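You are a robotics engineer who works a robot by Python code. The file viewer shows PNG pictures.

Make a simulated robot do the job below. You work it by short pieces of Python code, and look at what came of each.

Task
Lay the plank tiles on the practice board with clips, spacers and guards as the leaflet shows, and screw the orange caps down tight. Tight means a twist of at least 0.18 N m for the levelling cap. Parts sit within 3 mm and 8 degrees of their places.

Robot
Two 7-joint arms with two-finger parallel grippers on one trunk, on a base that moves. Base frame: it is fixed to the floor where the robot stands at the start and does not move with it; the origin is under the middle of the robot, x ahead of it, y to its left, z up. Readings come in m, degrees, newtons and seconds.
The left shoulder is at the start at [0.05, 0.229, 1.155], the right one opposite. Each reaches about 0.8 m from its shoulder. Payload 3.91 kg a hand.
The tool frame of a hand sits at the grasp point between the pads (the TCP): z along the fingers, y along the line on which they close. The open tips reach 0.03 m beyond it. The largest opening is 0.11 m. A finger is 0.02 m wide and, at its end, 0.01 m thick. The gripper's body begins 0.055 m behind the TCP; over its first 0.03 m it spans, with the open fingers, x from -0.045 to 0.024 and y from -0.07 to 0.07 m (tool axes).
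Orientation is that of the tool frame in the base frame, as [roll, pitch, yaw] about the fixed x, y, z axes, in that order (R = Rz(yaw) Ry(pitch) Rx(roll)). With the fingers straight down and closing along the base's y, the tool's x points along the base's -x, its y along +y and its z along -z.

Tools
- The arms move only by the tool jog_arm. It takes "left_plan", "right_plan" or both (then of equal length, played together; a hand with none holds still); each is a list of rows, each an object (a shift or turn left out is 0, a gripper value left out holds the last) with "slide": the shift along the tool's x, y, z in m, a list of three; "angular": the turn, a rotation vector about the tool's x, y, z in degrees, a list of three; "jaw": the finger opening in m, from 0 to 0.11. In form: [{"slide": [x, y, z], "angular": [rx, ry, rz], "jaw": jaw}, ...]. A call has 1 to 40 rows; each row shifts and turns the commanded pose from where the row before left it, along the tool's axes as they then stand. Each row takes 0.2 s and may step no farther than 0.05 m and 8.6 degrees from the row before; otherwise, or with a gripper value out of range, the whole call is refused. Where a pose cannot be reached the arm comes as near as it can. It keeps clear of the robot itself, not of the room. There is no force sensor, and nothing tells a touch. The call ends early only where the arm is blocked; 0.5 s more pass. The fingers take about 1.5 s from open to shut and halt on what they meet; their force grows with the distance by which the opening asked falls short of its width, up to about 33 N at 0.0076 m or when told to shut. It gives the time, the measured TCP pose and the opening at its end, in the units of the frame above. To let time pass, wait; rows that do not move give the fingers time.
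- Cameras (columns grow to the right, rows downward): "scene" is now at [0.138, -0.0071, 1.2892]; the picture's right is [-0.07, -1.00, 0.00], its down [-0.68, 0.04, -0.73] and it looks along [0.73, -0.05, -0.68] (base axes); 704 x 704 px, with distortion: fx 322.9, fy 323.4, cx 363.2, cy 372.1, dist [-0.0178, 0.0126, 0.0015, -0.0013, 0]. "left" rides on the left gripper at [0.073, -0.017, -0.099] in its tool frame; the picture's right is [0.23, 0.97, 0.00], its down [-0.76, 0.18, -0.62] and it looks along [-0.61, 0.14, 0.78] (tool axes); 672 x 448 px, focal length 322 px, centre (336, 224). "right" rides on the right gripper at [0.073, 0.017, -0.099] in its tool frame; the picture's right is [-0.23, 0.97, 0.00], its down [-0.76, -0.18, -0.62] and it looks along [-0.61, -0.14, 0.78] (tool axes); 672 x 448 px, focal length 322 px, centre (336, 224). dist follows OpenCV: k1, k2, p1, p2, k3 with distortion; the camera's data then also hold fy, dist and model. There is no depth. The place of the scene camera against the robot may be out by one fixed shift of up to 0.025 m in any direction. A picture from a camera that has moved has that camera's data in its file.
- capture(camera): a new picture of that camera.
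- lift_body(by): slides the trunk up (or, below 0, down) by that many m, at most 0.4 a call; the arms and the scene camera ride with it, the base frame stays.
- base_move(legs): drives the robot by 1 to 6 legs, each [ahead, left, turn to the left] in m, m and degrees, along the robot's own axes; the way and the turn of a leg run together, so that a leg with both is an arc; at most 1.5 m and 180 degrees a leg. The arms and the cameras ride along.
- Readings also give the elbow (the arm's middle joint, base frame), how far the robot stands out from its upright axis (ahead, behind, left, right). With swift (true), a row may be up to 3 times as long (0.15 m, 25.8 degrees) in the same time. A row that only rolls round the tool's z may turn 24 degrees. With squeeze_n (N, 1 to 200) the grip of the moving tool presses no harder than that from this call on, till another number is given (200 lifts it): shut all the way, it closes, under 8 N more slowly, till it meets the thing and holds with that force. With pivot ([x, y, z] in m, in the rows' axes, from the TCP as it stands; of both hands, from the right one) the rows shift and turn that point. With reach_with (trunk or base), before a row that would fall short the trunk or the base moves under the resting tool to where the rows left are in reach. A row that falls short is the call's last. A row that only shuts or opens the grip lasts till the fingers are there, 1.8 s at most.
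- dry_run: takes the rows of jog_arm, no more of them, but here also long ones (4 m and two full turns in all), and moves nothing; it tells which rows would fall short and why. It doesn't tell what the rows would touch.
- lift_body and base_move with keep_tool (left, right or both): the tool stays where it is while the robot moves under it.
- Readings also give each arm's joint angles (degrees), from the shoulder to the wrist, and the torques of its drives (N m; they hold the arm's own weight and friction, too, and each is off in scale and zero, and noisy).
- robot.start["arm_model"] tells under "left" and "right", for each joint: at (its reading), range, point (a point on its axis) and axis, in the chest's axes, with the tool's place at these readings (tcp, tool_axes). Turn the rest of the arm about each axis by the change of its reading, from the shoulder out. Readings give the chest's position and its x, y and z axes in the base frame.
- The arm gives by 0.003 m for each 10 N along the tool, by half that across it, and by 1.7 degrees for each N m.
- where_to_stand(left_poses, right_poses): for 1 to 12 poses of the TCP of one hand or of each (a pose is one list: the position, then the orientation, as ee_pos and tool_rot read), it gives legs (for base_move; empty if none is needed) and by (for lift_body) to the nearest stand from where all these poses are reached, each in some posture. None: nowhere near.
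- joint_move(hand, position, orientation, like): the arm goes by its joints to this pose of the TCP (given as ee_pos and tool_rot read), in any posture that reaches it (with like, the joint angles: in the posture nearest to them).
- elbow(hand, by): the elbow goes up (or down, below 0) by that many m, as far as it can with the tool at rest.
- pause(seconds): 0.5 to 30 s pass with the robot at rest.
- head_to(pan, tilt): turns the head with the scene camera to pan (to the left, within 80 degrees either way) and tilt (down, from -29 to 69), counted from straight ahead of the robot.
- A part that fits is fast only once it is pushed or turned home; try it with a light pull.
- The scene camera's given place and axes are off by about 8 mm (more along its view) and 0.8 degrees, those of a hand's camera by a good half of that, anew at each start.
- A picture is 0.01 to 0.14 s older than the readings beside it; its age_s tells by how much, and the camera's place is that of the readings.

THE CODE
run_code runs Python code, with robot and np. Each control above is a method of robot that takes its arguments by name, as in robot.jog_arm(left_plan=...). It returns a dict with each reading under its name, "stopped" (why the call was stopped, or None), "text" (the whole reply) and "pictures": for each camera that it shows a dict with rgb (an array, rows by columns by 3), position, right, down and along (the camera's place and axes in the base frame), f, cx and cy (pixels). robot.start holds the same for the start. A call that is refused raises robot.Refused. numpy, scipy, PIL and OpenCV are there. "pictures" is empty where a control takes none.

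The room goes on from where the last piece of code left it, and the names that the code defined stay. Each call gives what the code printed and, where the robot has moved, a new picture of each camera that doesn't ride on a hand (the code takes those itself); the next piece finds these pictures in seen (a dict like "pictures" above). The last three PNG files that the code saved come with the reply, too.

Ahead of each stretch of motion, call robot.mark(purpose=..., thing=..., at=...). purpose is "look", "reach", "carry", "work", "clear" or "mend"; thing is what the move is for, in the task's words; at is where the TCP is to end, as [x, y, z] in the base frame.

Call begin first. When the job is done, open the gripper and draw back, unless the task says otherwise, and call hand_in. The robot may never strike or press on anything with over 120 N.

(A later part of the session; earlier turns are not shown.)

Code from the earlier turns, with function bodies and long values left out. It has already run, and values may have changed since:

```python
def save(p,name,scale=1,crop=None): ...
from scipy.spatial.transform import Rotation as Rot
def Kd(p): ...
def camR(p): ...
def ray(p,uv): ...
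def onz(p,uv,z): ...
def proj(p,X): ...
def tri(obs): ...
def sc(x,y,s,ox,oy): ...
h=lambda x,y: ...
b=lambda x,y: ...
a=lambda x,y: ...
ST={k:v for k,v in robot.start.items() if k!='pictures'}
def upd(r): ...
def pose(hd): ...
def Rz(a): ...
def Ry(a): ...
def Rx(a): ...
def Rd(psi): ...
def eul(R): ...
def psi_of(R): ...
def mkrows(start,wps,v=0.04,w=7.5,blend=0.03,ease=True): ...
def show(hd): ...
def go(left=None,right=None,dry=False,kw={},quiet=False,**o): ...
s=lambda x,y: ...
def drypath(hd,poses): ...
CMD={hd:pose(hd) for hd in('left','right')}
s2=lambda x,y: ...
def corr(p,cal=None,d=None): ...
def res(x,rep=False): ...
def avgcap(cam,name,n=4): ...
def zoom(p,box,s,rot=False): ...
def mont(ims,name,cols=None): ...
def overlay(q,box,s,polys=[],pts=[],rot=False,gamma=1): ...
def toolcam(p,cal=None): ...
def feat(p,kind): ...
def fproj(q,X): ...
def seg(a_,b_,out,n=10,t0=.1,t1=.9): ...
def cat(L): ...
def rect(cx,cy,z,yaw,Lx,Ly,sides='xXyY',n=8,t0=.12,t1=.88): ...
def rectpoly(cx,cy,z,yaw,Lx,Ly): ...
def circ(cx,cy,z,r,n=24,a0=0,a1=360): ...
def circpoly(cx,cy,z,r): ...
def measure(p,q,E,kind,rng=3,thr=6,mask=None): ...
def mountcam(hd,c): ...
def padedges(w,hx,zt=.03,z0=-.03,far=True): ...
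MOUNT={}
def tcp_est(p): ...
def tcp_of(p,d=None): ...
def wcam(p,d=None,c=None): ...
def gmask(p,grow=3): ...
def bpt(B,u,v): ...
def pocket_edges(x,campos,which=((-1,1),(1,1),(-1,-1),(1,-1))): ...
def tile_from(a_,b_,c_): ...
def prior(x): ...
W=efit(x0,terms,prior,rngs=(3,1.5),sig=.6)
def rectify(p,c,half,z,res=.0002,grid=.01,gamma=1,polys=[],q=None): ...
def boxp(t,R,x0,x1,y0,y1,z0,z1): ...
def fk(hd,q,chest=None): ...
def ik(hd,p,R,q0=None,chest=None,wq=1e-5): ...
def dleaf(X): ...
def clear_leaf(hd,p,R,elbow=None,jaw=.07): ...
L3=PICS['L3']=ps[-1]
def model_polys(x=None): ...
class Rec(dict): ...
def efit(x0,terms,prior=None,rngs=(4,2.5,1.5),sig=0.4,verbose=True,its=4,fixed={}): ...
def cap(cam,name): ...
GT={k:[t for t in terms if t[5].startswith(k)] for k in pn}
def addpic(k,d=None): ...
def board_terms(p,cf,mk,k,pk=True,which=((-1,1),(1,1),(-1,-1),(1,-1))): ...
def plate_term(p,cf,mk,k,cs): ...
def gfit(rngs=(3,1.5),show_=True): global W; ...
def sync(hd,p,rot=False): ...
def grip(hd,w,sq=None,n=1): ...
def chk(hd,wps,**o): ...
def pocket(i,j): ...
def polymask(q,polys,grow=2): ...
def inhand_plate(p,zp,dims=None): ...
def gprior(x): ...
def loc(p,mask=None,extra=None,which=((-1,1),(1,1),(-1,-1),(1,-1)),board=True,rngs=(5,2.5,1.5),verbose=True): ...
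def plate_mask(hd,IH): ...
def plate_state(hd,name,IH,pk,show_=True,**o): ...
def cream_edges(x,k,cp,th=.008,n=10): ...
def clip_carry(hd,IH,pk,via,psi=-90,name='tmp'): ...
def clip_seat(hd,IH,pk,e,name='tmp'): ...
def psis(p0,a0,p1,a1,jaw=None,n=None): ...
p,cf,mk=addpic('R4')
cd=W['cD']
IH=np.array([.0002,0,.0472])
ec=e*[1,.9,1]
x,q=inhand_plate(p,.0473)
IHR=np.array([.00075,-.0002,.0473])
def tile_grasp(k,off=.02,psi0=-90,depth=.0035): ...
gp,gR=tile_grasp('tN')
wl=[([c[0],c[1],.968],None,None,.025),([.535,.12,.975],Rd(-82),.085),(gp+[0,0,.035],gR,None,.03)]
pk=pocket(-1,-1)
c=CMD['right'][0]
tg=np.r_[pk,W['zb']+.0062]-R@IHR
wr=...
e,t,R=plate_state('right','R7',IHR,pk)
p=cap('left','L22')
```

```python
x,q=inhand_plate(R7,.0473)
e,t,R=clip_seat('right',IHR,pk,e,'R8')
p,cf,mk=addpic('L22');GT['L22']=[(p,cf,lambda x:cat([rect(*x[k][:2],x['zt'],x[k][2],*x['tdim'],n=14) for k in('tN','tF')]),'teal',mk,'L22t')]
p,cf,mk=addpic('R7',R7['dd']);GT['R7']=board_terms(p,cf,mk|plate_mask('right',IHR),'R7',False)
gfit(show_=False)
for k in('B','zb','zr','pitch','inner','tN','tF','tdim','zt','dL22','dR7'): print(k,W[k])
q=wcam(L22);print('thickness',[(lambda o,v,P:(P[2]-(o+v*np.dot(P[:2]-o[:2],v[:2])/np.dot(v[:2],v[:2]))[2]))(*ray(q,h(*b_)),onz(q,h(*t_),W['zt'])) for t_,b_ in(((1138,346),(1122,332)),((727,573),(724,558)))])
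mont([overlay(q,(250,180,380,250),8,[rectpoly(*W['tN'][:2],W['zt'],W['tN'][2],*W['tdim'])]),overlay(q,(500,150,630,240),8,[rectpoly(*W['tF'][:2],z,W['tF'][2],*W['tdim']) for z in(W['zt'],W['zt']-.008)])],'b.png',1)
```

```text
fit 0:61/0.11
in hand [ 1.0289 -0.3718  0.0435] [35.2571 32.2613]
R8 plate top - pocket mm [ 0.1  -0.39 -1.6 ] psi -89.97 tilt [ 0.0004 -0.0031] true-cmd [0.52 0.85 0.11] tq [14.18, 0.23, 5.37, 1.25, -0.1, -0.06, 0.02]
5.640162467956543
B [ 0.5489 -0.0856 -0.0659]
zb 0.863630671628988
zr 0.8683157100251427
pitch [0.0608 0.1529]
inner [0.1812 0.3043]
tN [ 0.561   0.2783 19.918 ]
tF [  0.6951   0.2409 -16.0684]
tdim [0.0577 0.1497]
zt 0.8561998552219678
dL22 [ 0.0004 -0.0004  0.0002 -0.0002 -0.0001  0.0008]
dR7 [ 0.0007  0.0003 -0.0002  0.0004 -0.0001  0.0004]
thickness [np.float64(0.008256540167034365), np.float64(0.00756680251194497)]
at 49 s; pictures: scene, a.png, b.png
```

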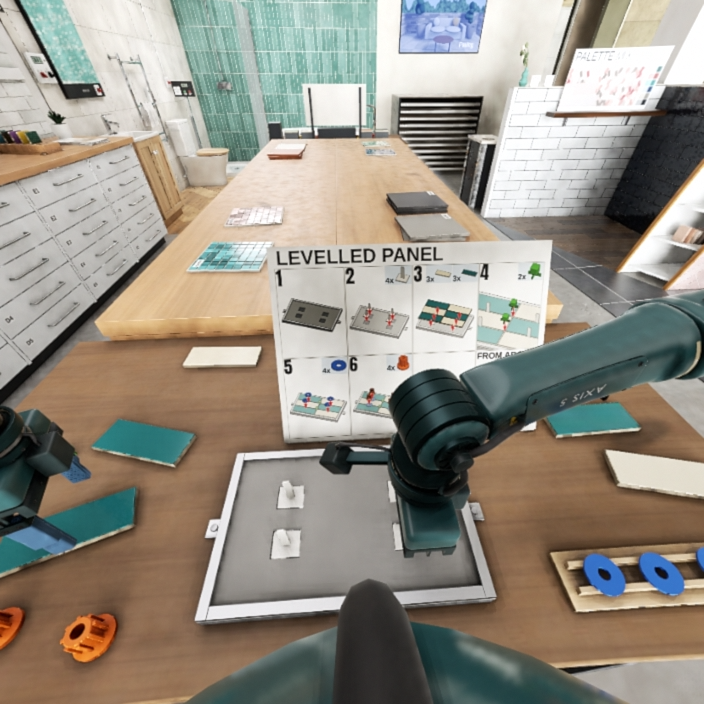

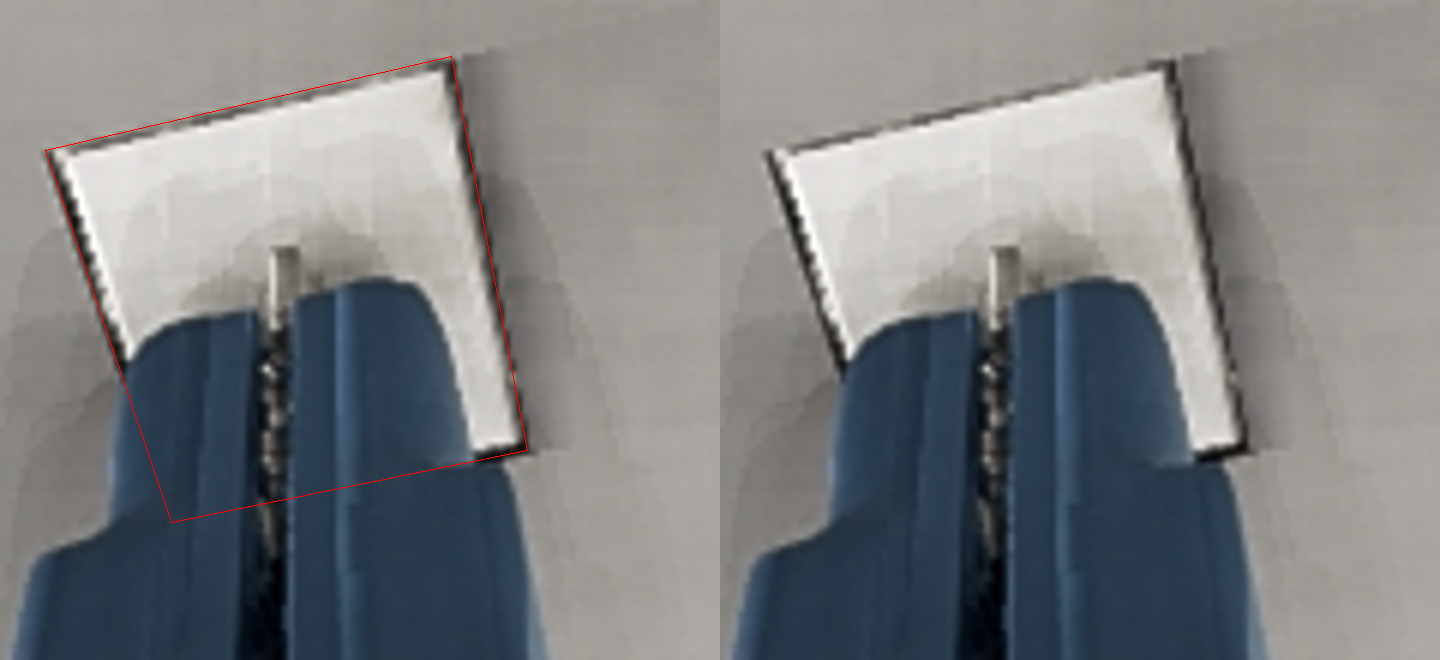

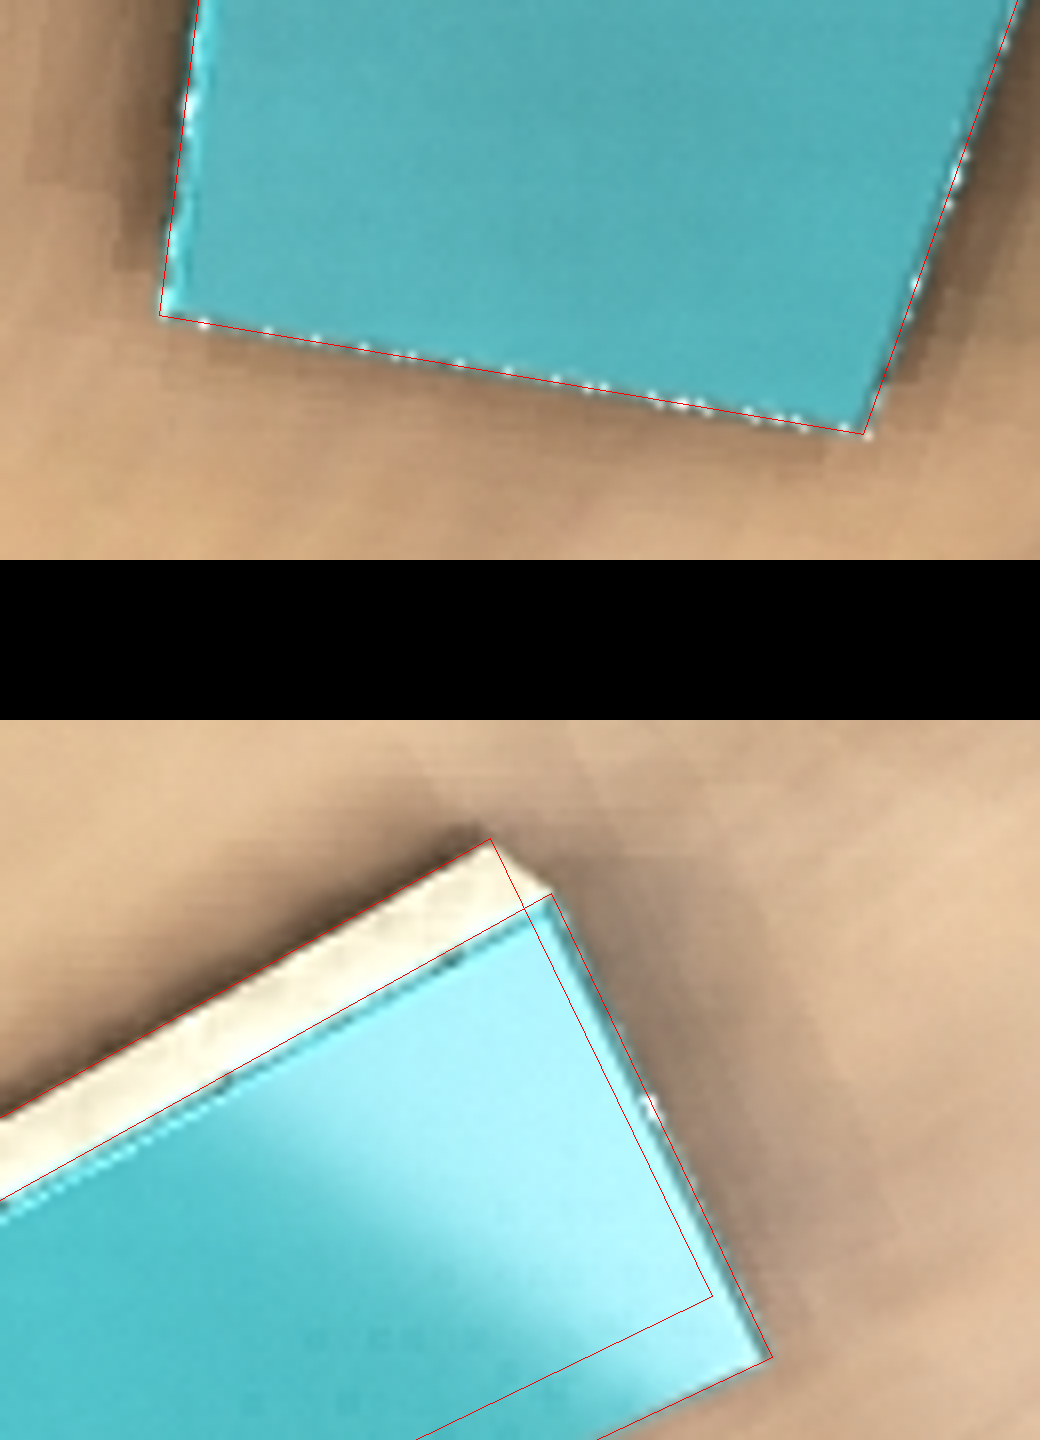

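```python
robot.mark(purpose='clear',thing='clip',at=[.518,-.162,.968])
grip('right',.022)
sync('left',L22);t,R=tcp_of(L22);gp,gR=tile_grasp('tN',depth=.0038);gR=gR@(R.T@CMD['left'][1])
wl=[(gp,gR,.072,.012)]
c=CMD['right'][0];gp2,gR2=tile_grasp('tD',depth=.0038)
wr=[([c[0],c[1],.968],None,None,.025),([.54,-.36,.975],Rd(-96),.085),(gp2+[0,0,.035],gR2,None,.03)]
assert chk('right',wr)>.012
robot.mark(purpose='reach',thing='plank tile',at=gp.tolist())
go(left=wl,right=wr)
def tile_terms(ks,kind='teal'):
    def f(p,cf,mk):
        cp=np.array(p['position'])
        return [(p,cf,(lambda x,k=k:rect(*x[k][:2],x['zt'],x[k][2],*x['tdim'],n=24,t0=.04,t1=.96)) if kind=='teal' else (lambda x,k=k:cream_edges(x,k,cp,n=24)),kind,mk,k) for k in ks]
    return f
p=cap('left','L23');t,R=loc(p,board=False,extra=tile_terms(['tN','tF']));print('tcp-target',(t-gp)*1e3,psi_of(R),R[:2,2])
overlay(wcam(p),(0,0,672,330),2,[rectpoly(*W[k][:2],W['zt'],W[k][2],*W['tdim']) for k in('tN','tF')]).save('a.png')
p=cap('right','R9');overlay(wcam(p),(0,0,672,330),2,[rectpoly(*W[k][:2],W['zt'],W[k][2],*W['tdim']) for k in('tD','tR')]).save('b.png')
```

```text
right jaw 0.0221 t 49.7
sync left [ 0.88 -0.17  0.55] [-0.08 -0.21 -0.25]
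right 17 rows; leaflet clearance 0.104, ik err 0.0000 q end [  92.   93. -102.  107.  -93.   81.  -61.]
left p [0.5672 0.2604 0.8831] psi -69.7 tiltvec [-0.006  0.001] err mm [-0.6  0.9  0.7] rot err [0.  0.1 0.1] jaw 0.0724 
   q [71.7, 83.2, -88.3, 122.6, 79.3, -77.5, -29.4] tq [5.36, 3.16, 5.58, 1.5, -0.14, 0.09, -0.12] elbow [0.3339, 0.4338, 1.1404]
right p [ 0.5794 -0.5818  0.9164] psi -103.4 tiltvec [-0.004 -0.003] err mm [ 0.9  0.5 -1. ] rot err [-0.1  0.2  0.1] jaw 0.0848 
   q [84.9, 92.5, -94.7, 107.4, -92.9, 80.8, -61.3] tq [7.34, 0.83, 6.69, 0.09, -0.09, -0.02, 0.03] elbow [0.2896, -0.6418, 1.1583]
t 53.5 chest [0.2309, -0.1005, 1.1606]
fit tN:66/0.13 tF:41/0.09
d [ 0.5255 -0.9345  0.2639 -0.4695  1.2217  0.9095] sd [0.0586 0.1143 0.085  1.1542 0.6516 0.5816]
tcp-target [0.0749 0.7116 0.1972] -69.6801269938764 [-0.0061  0.    ]
at 53 s; pictures: scene, a.png, b.png
```

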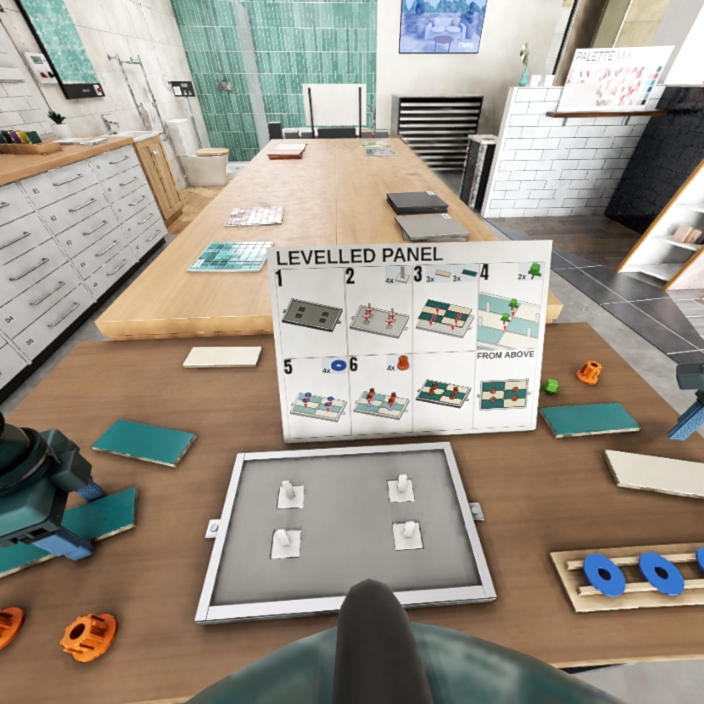

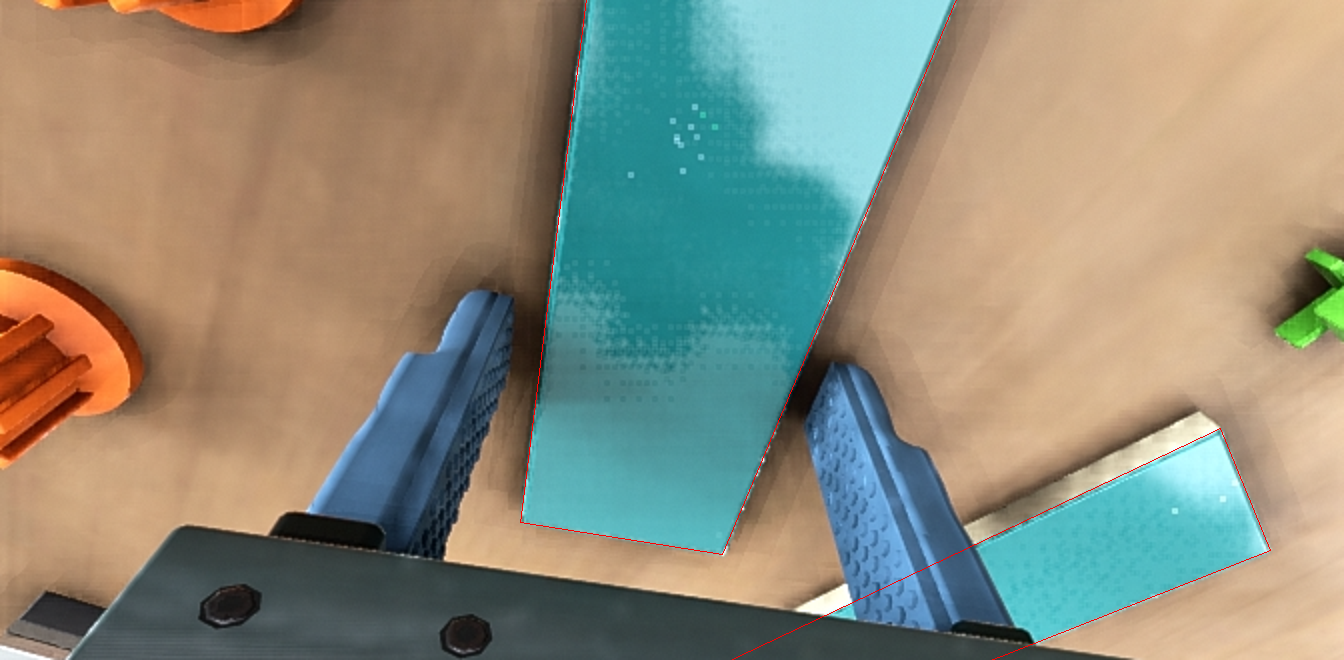

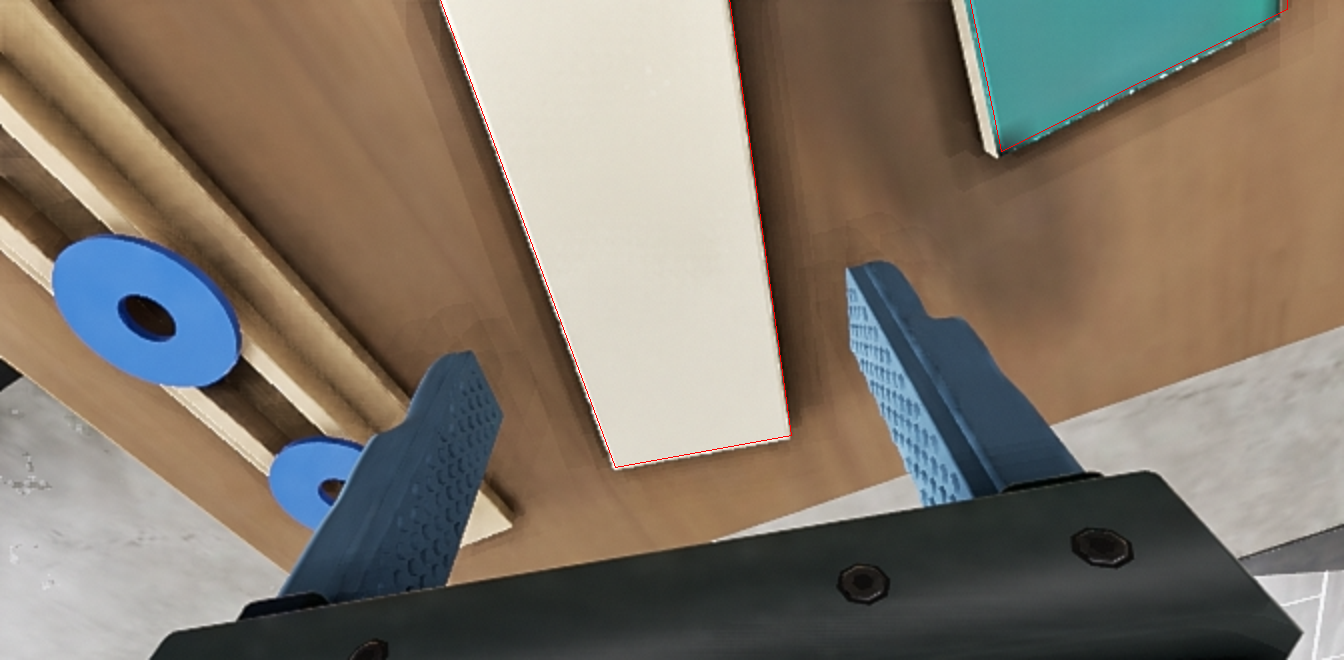

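```python
def teal_term(p,cf,mk,k,ks): return (p,cf,lambda x:cat([rect(*x[j][:2],x['zt'],x[j][2],*x['tdim'],n=14) for j in ks]),'teal',mk,k+'t')
p,cf,mk=addpic('R9');cp=np.array(p['position'])
GT['R9']=[teal_term(p,cf,mk,'R9',('tR',)),(p,cf,lambda x,cp=cp:cream_edges(x,'tD',cp,n=16),'B',mk,'R9tD')]
gfit(show_=False);print(W['tD'],W['zt'],W['dR9']*1e3);sync('right',R9)
gp2,gR2=tile_grasp('tD',depth=.0038)
go(left=[(CMD['left'][0],None,0.0)],right=[(gp2,gR2,.072,.012)])
def inhand_tile(p,kind,x0=None,free=False,verbose=True):
    """tile top in tool frame: centre x,y,z, rotvec"""
    hd=p['cam'];q=mountcam(hd,MOUNT[hd]);q['rgb']=p['rgb'];mk=gmask(p,3);x0=np.array([.02,0,.0262,0,0,0]) if x0 is None else x0
    def E(x):
        P,T,O=rect(0,0,0,0,W['tdim'][1],W['tdim'][0],'xyY',n=30,t0=.03,t1=.97);R=Rot.from_rotvec(x['c'][3:]).as_matrix();return P@R.T+x['c'][:3],T@R.T,O@R.T
    x=efit({'c':x0.copy()},[(p,lambda x:q,E,kind,mk)],lambda x:(x['c']-x0)/([.003,.002,.002,.02,.02,.02] if free else [.003,.002,.0005,.004,.004,.02]),rngs=(5,2.5,1.5),verbose=verbose)
    if verbose: print('tile in hand',x['c'][:3]*1e3,np.degrees(x['c'][3:]))
    return x['c']
p=cap('left','L24');TI=inhand_tile(p,'teal');inhand_tile(L23,'teal')
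p=cap('right','R10');t,R=loc(p,board=False,extra=tile_terms(['tD'],'B'));print('tcp-target',(t-gp2)*1e3,psi_of(R),R[:2,2]);inhand_tile(p,'B')
mont([zoom(L24,(150,0,520,300),2),zoom(R10,(150,0,520,300),2)],'a.png')
```

```text
3.9204390048980713
[  0.583   -0.5629 -13.5022] 0.856181550823005 [ 0.6675  0.8004  0.0112 -0.2698  0.1071  0.7079]
sync right [ 1.5   2.22 -1.25] [-0.17  0.16  0.2 ]
left p [0.5671 0.2604 0.8831] psi -69.7 tiltvec [-0.006  0.001] err mm [-0.7  0.9  0.7] rot err [0.  0.1 0.1] jaw 0.0572 
   q [71.7, 83.2, -88.3, 122.6, 79.3, -77.5, -29.4] tq [5.24, 3.4, 5.64, 1.67, -0.16, 0.21, -0.15] elbow [0.3339, 0.4338, 1.1404]
right p [ 0.5763 -0.5824  0.8836] psi -103.4 tiltvec [-0.004 -0.003] err mm [-2.  -0.   1.2] rot err [-0.1  0.2  0.1] jaw 0.072 
   q [81.2, 91.6, -97.2, 106.1, -94.5, 74.8, -61.4] tq [8.41, 3.41, 6.51, 0.65, 0.02, 0.05, -0.02] elbow [0.2919, -0.6399, 1.1532]
t 54.7 chest [0.2308, -0.1006, 1.1606]
fit 0:66/0.14
tile in hand [19.2166  0.2386 26.5912] [-0.0828 -0.1683  0.3156]
fit 0:81/0.13
tile in hand [19.2273  0.0233 26.5499] [-0.0478 -0.143   0.4492]
fit tD:43/0.12
d [ 0.9521 -0.2286  0.0748 -0.0214 -0.0623  1.246 ] sd [0.2402 0.9725 0.1265 1.3941 1.4924 0.7757]
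tcp-target [-0.8334  0.1415  0.5653] -103.25807409747301 [-0.0028 -0.0037]
fit 0:49/0.13
tile in hand [20.0253  0.9863 26.6424] [-0.0287  0.1297  0.2711]
at 55 s; pictures: scene, a.png
```

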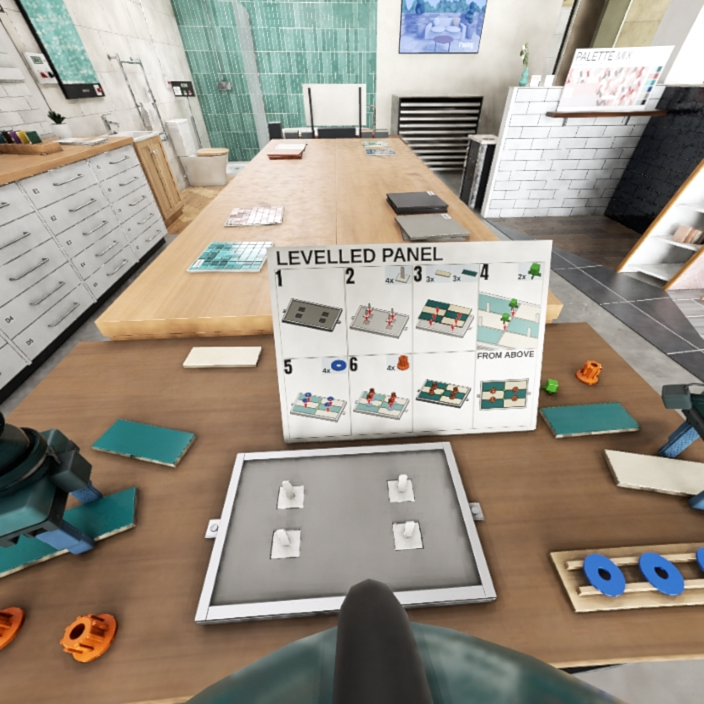

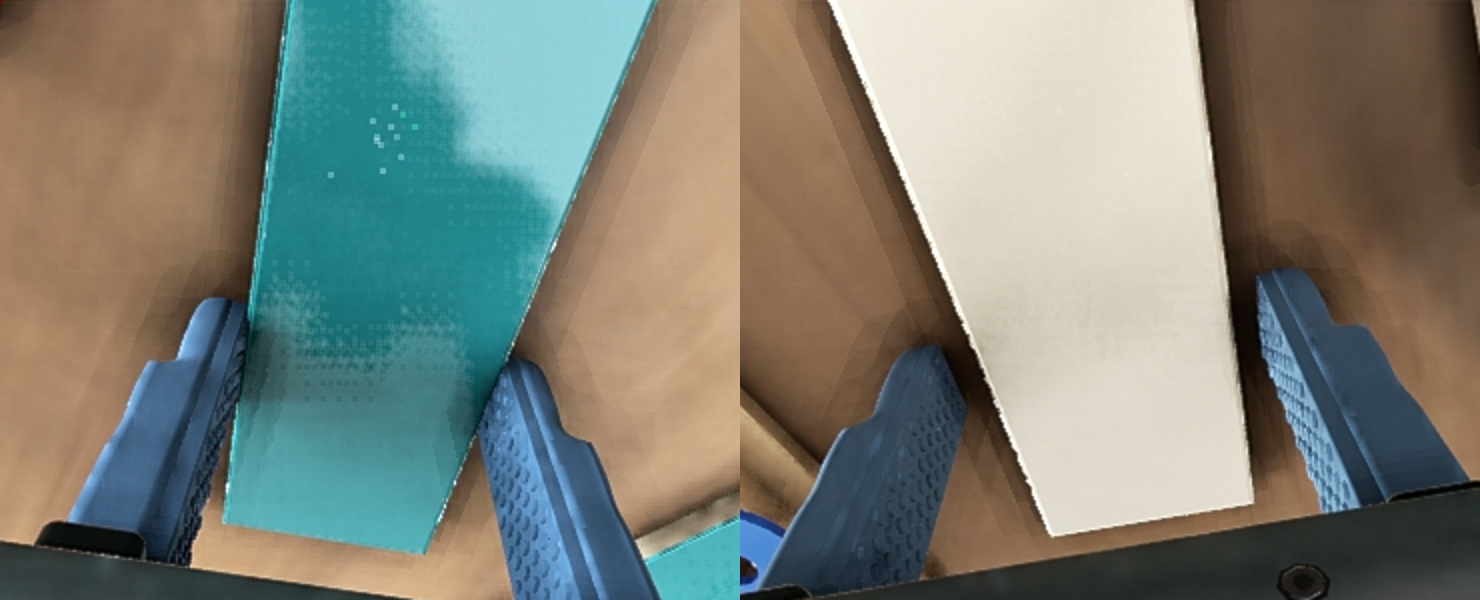

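```python
def slot(i,j): return bpt(W['B'],i*.0609,j*.0764)
def tile_pose(t,R,TI): return t+R@TI[:3],R@Rot.from_rotvec(TI[3:]).as_matrix()
def tcp_for(c,Rt,TI):
    R=Rt@Rot.from_rotvec(TI[3:]).as_matrix().T;return np.array(c)-R@TI[:3],R
def tile_mask(hd,TI):
    R=Rot.from_rotvec(TI[3:]).as_matrix()
    return polymask(mountcam(hd,MOUNT[hd]),[np.r_[rectpoly(0,0,0,0,.15,.058),rectpoly(0,0,.008,0,.15,.058)]@R.T+TI[:3]],3)
def tile_state(hd,name,TI,kind,sl,show_=True,refit=True,**o):
    p=cap(hd,name)
    if refit: TI=inhand_tile(p,kind,TI)
    t,R=loc(p,tile_mask(hd,TI),**o);c,Rt=tile_pose(t,R,TI);e=c-np.r_[sl,W['zb']+.008]
    yaw=(psi_of(Rt)-W['B'][2])%180-90
    print(name,'tile - slot mm',(e*1e3).round(2),'yaw %.2f'%yaw,'normal',Rt[:2,2].round(4),'true-cmd',((t-CMD[hd][0])*1e3).round(2),'tq',ST[hd+'_joint torques'],'jaw',ST[hd+'_gripper_width'])
    if show_: overlay(wcam(p),(0,0,672,330),2,model_polys()[:2]+[(np.array([[0,0,0],[0,0,0]])+c,'yellow')]).save('a.png')
    return e,yaw,Rt,TI
sl=slot(-1,1);c=CMD['left'][0];tg,R=tcp_for(np.r_[sl+[-.0025,0],W['zr']+.0105],Rd(-90+W['B'][2]),TI)
R=R@Rot.from_rotvec([0,0,0]).as_matrix()
wl=[([c[0],c[1],.945],None,None,.025),([.53,.13,.965],Rd(-82),None),([tg[0],tg[1],.962],R,None,.035),(tg,None,None,.018)]
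robot.mark(purpose='carry',thing='plank tile',at=np.r_[sl+[0,-.019],.898].tolist())
go(left=wl,right=[(CMD['right'][0],None,0.0)],blend=.015)
e,yaw,Rt,TI=tile_state('left','L25',TI,'teal',sl)
p=cap('right','R11');TIR=inhand_tile(p,'B')
```

```text
left p [ 0.4854 -0.0273  0.9049] psi -89.7 tiltvec [-0.     0.005] err mm [-0.   1.2 -0.4] rot err [ 0.1 -0.1  0.1] jaw 0.0572 
   q [75.0, 29.5, -92.7, 136.0, 73.7, -92.7, 16.5] tq [9.5, 0.93, 5.64, 2.74, -0.02, 0.01, -0.13] elbow [0.5516, 0.2643, 1.0866]
right p [ 0.5765 -0.5822  0.8837] psi -103.4 tiltvec [-0.005 -0.004] err mm [-1.8  0.2  1.3] rot err [-0.2  0.3  0.1] jaw 0.0573 
   q [80.9, 91.4, -97.5, 106.0, -94.6, 74.3, -61.3] tq [8.29, 2.4, 6.51, 0.33, -0.1, 0.06, 0.11] elbow [0.2939, -0.6398, 1.1567]
t 58.2 chest [0.2304, -0.0998, 1.1623]
fit 0:66/0.12
tile in hand [18.5942  0.2179 27.0044] [-0.0173 -0.0555  0.2898]
fit out:8/0.16 in:6/0.66 pk:25/0.84
d [-0.0083 -0.4157 -0.2652 -0.4811 -1.2374  0.787 ] sd [0.1015 0.1411 0.1872 1.2906 1.1744 1.1899]
L25 tile - slot mm [-2.89  0.86  6.39] yaw 0.12 normal [0.0019 0.0039] true-cmd [-0.43  1.43 -0.42] tq [9.5, 0.93, 5.64, 2.74, -0.02, 0.01, -0.13] jaw 0.0572
fit 0:35/0.17
tile in hand [20.028  -0.0206 26.6458] [-0.0294  0.0984  0.4191]
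at 58 s; pictures: scene, a.png
```

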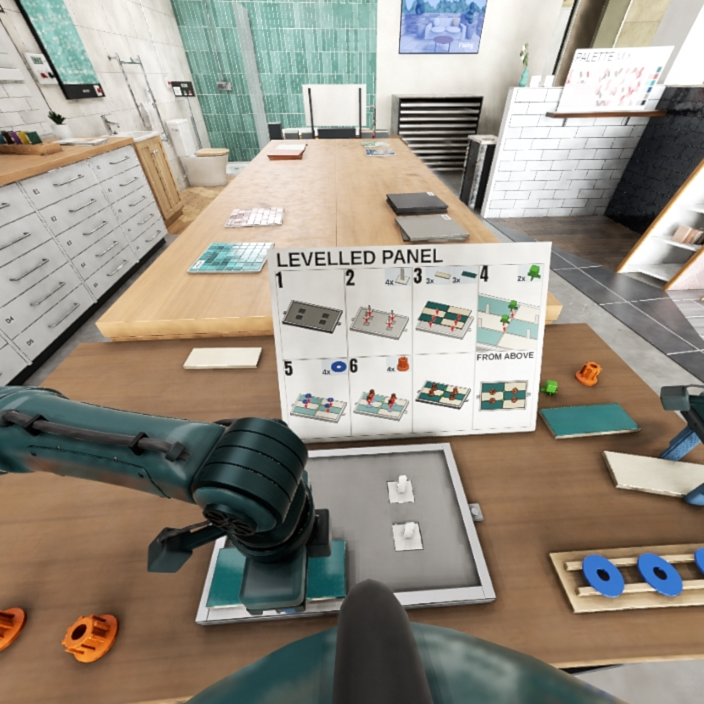

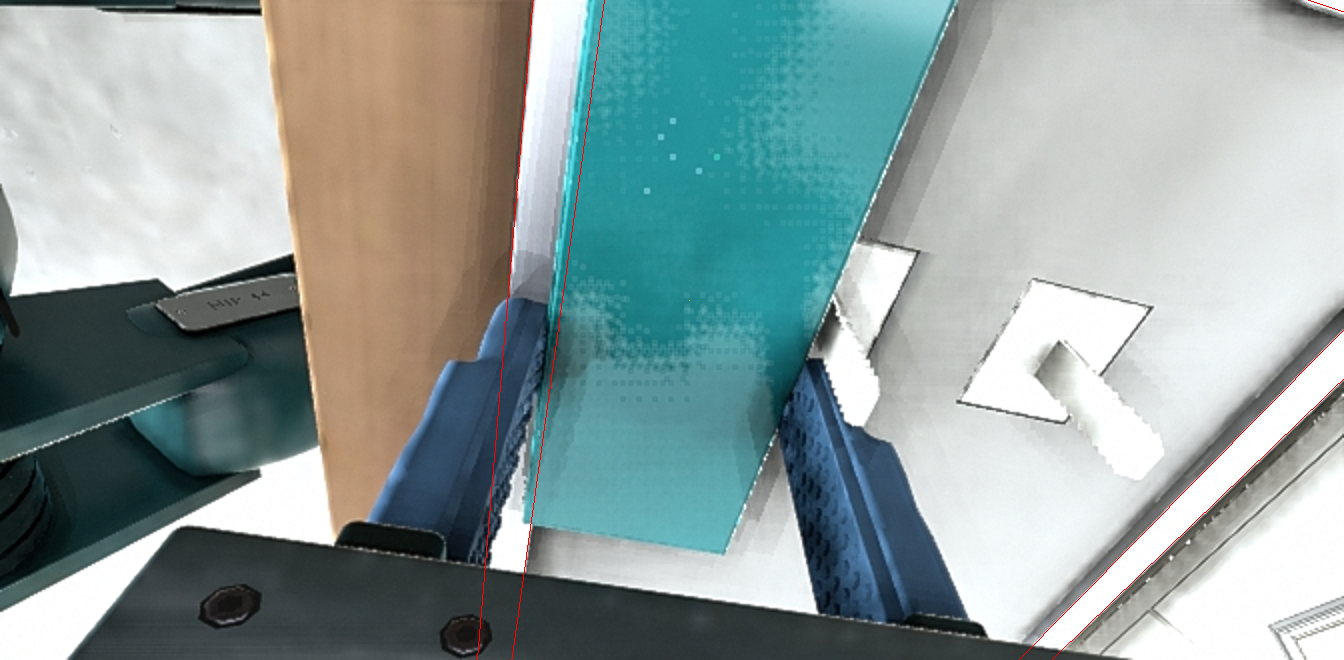

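```python
def tile_seat(hd,e,yaw,i,j,zend=-.0006,snug=(.0007,.0012),enter=(0,-.001)):
    c,R=CMD[hd];b_=c-e;R=Rz(-yaw)@R
    en=np.array([i*enter[0],j*enter[1],0]);sn=np.array([i*snug[0],j*snug[1],0])
    go(**{hd:[(b_+en+[0,0,min(e[2],.0062)],R,None,.002),(b_+en+[0,0,.0018],R,None,.0025),(b_+sn+[0,0,zend],R,None,.002)]},quiet=True,blend=0)
tile_seat('left',e+[0,.0003,0],yaw,-1,1)
e,yaw,Rt,TI=tile_state('left','L26',TI,'teal',sl)
cap('scene','S3');zoom(S3,(185,520,385,640),6).save('b.png')
```

```text
fit 0:66/0.16
tile in hand [18.7539  0.1996 26.9041] [ 0.0307 -0.093   0.3251]
fit out:7/0.16 in:6/0.51 pk:24/0.40
d [ 0.3573 -0.0712 -0.0755  0.0988 -0.6199  1.008 ] sd [0.0831 0.1218 0.1618 1.3375 1.1105 1.0714]
L26 tile - slot mm [ 0.04 -0.76  1.8 ] yaw 0.21 normal [ 0.0007 -0.0022] true-cmd [ 0.38 -0.24  1.98] tq [6.78, 0.79, 2.37, 2.18, 0.22, -0.65, -0.23] jaw 0.0572
at 60 s; pictures: scene, a.png, b.png
```

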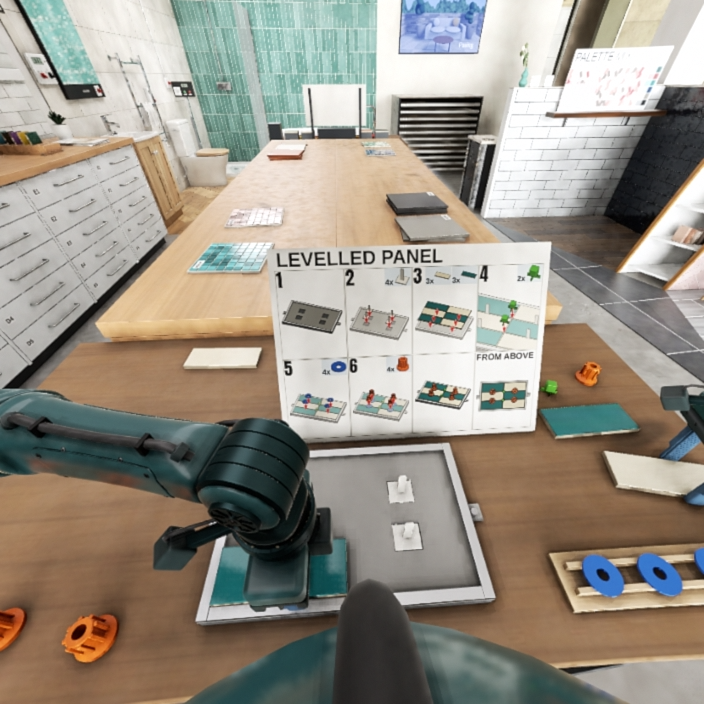

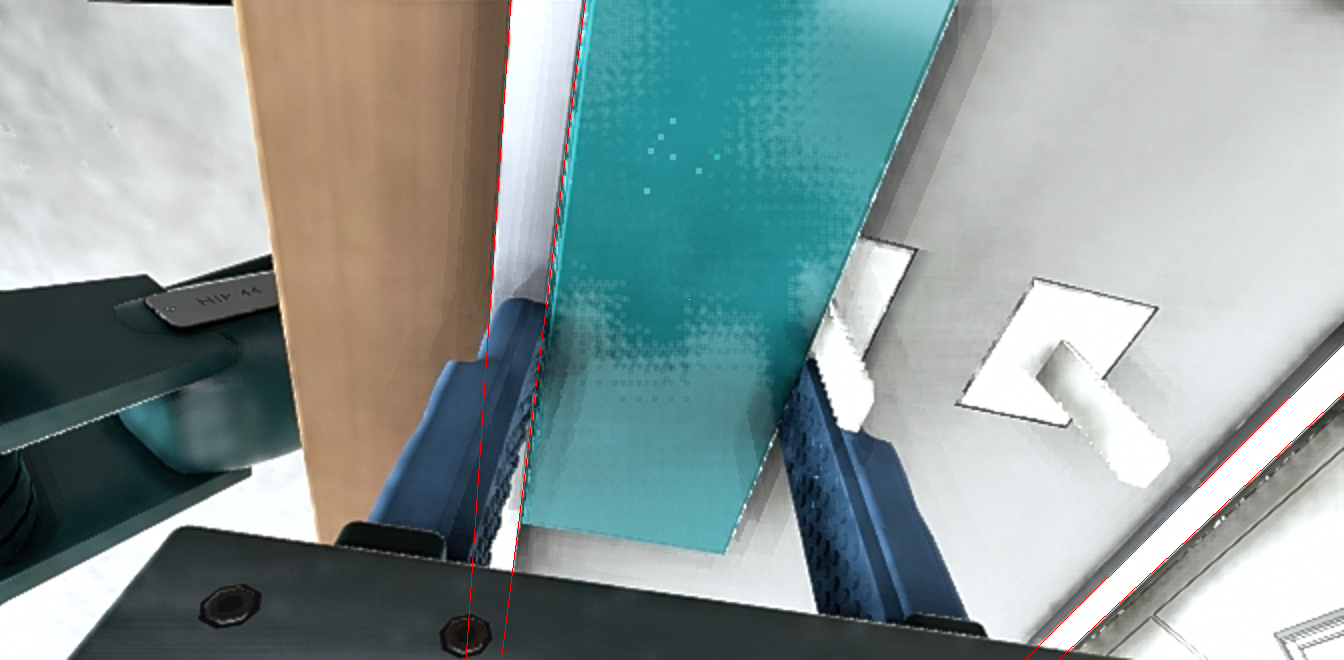

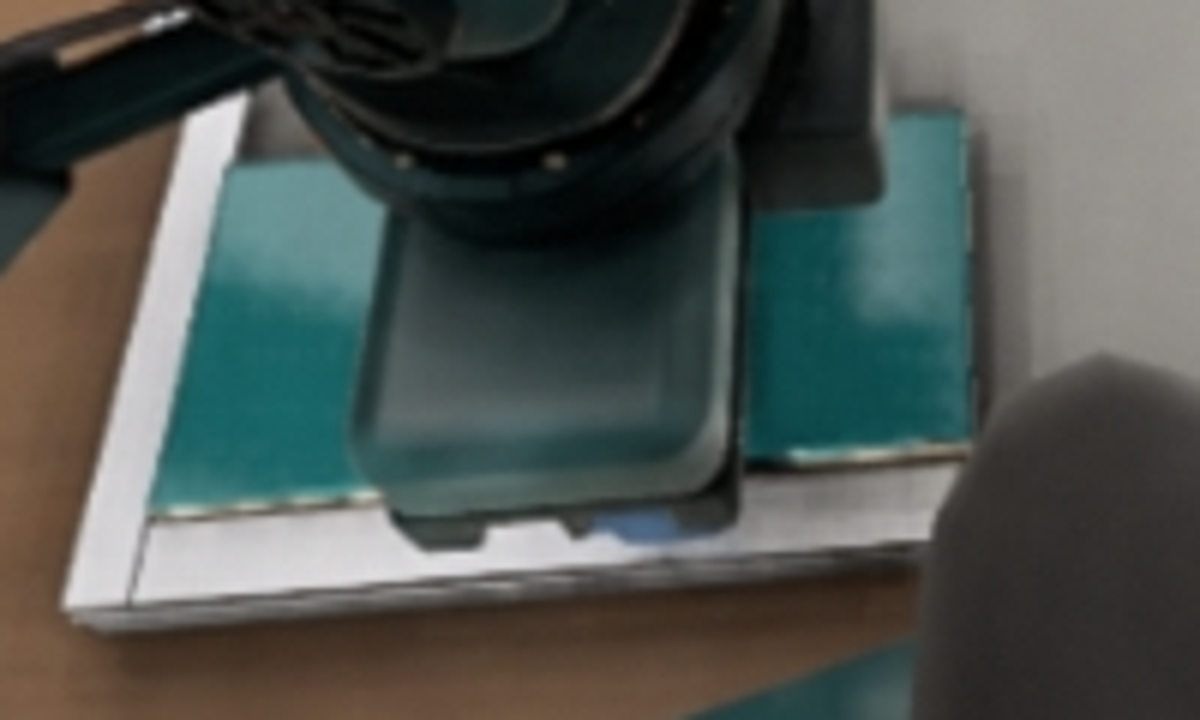

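```python
def tq_avg(hd,n=1): return np.array(ST[hd+'_joint torques'])
def wrench(hd,q,dt,at=None):
    t,R,pts,axs=fk(hd,q);at=t+.03*R[:,2] if at is None else at
    J=np.c_[np.cross(axs,at-pts),axs];sg=np.array([.5,.5,.3,.3,.05,.05,.04])
    A=np.r_[-J/sg[:,None],np.diag([1/30]*3+[1/2]*3)];w=np.linalg.lstsq(A,np.r_[dt/sg,np.zeros(6)],rcond=None)[0]
    return w.round(2),np.sqrt(np.diag(np.linalg.inv(A.T@A))).round(2)
print(wrench('left',L26['q'],np.array(L26['tq'])-L25['tq']))
print(wrench('left',L11['q'],np.array(L11['tq'])-L12['tq']))
t,R=tcp_of(L26);print(t,tcp_est(L26)[0],L26['fk'][0]);print(tcp_of(L25)[0],tcp_est(L25)[0],L25['fk'][0])
q=wcam(L26);c,Rt=tile_pose(t,R,TI)
mont([overlay(q,(220,90,320,290),6,model_polys(),gamma=1.5),overlay(q,(390,90,610,260),5,model_polys(),gamma=2)],'a.png')
mont([overlay(wcam(L3),(0,160,280,310),5,model_polys(),gamma=1.5),overlay(wcam(L18),(0,110,60,200),8,model_polys())],'b.png',1)
```

```text
(array([ 2.17,  1.42, 10.94, -1.01,  0.42,  0.1 ]), array([0.99, 2.03, 1.08, 0.45, 0.23, 0.04]))
(array([-2.37,  7.8 , 26.71, -0.84, -0.21,  0.07]), array([0.97, 1.82, 0.84, 0.4 , 0.22, 0.04]))
[ 0.488  -0.0287  0.9003] [ 0.4876 -0.0286  0.9004] [ 0.4869 -0.0287  0.9014]
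[ 0.485  -0.0271  0.9049] [ 0.485  -0.0266  0.9052] [ 0.4836 -0.0269  0.906 ]
at 60 s; pictures: b.png
```

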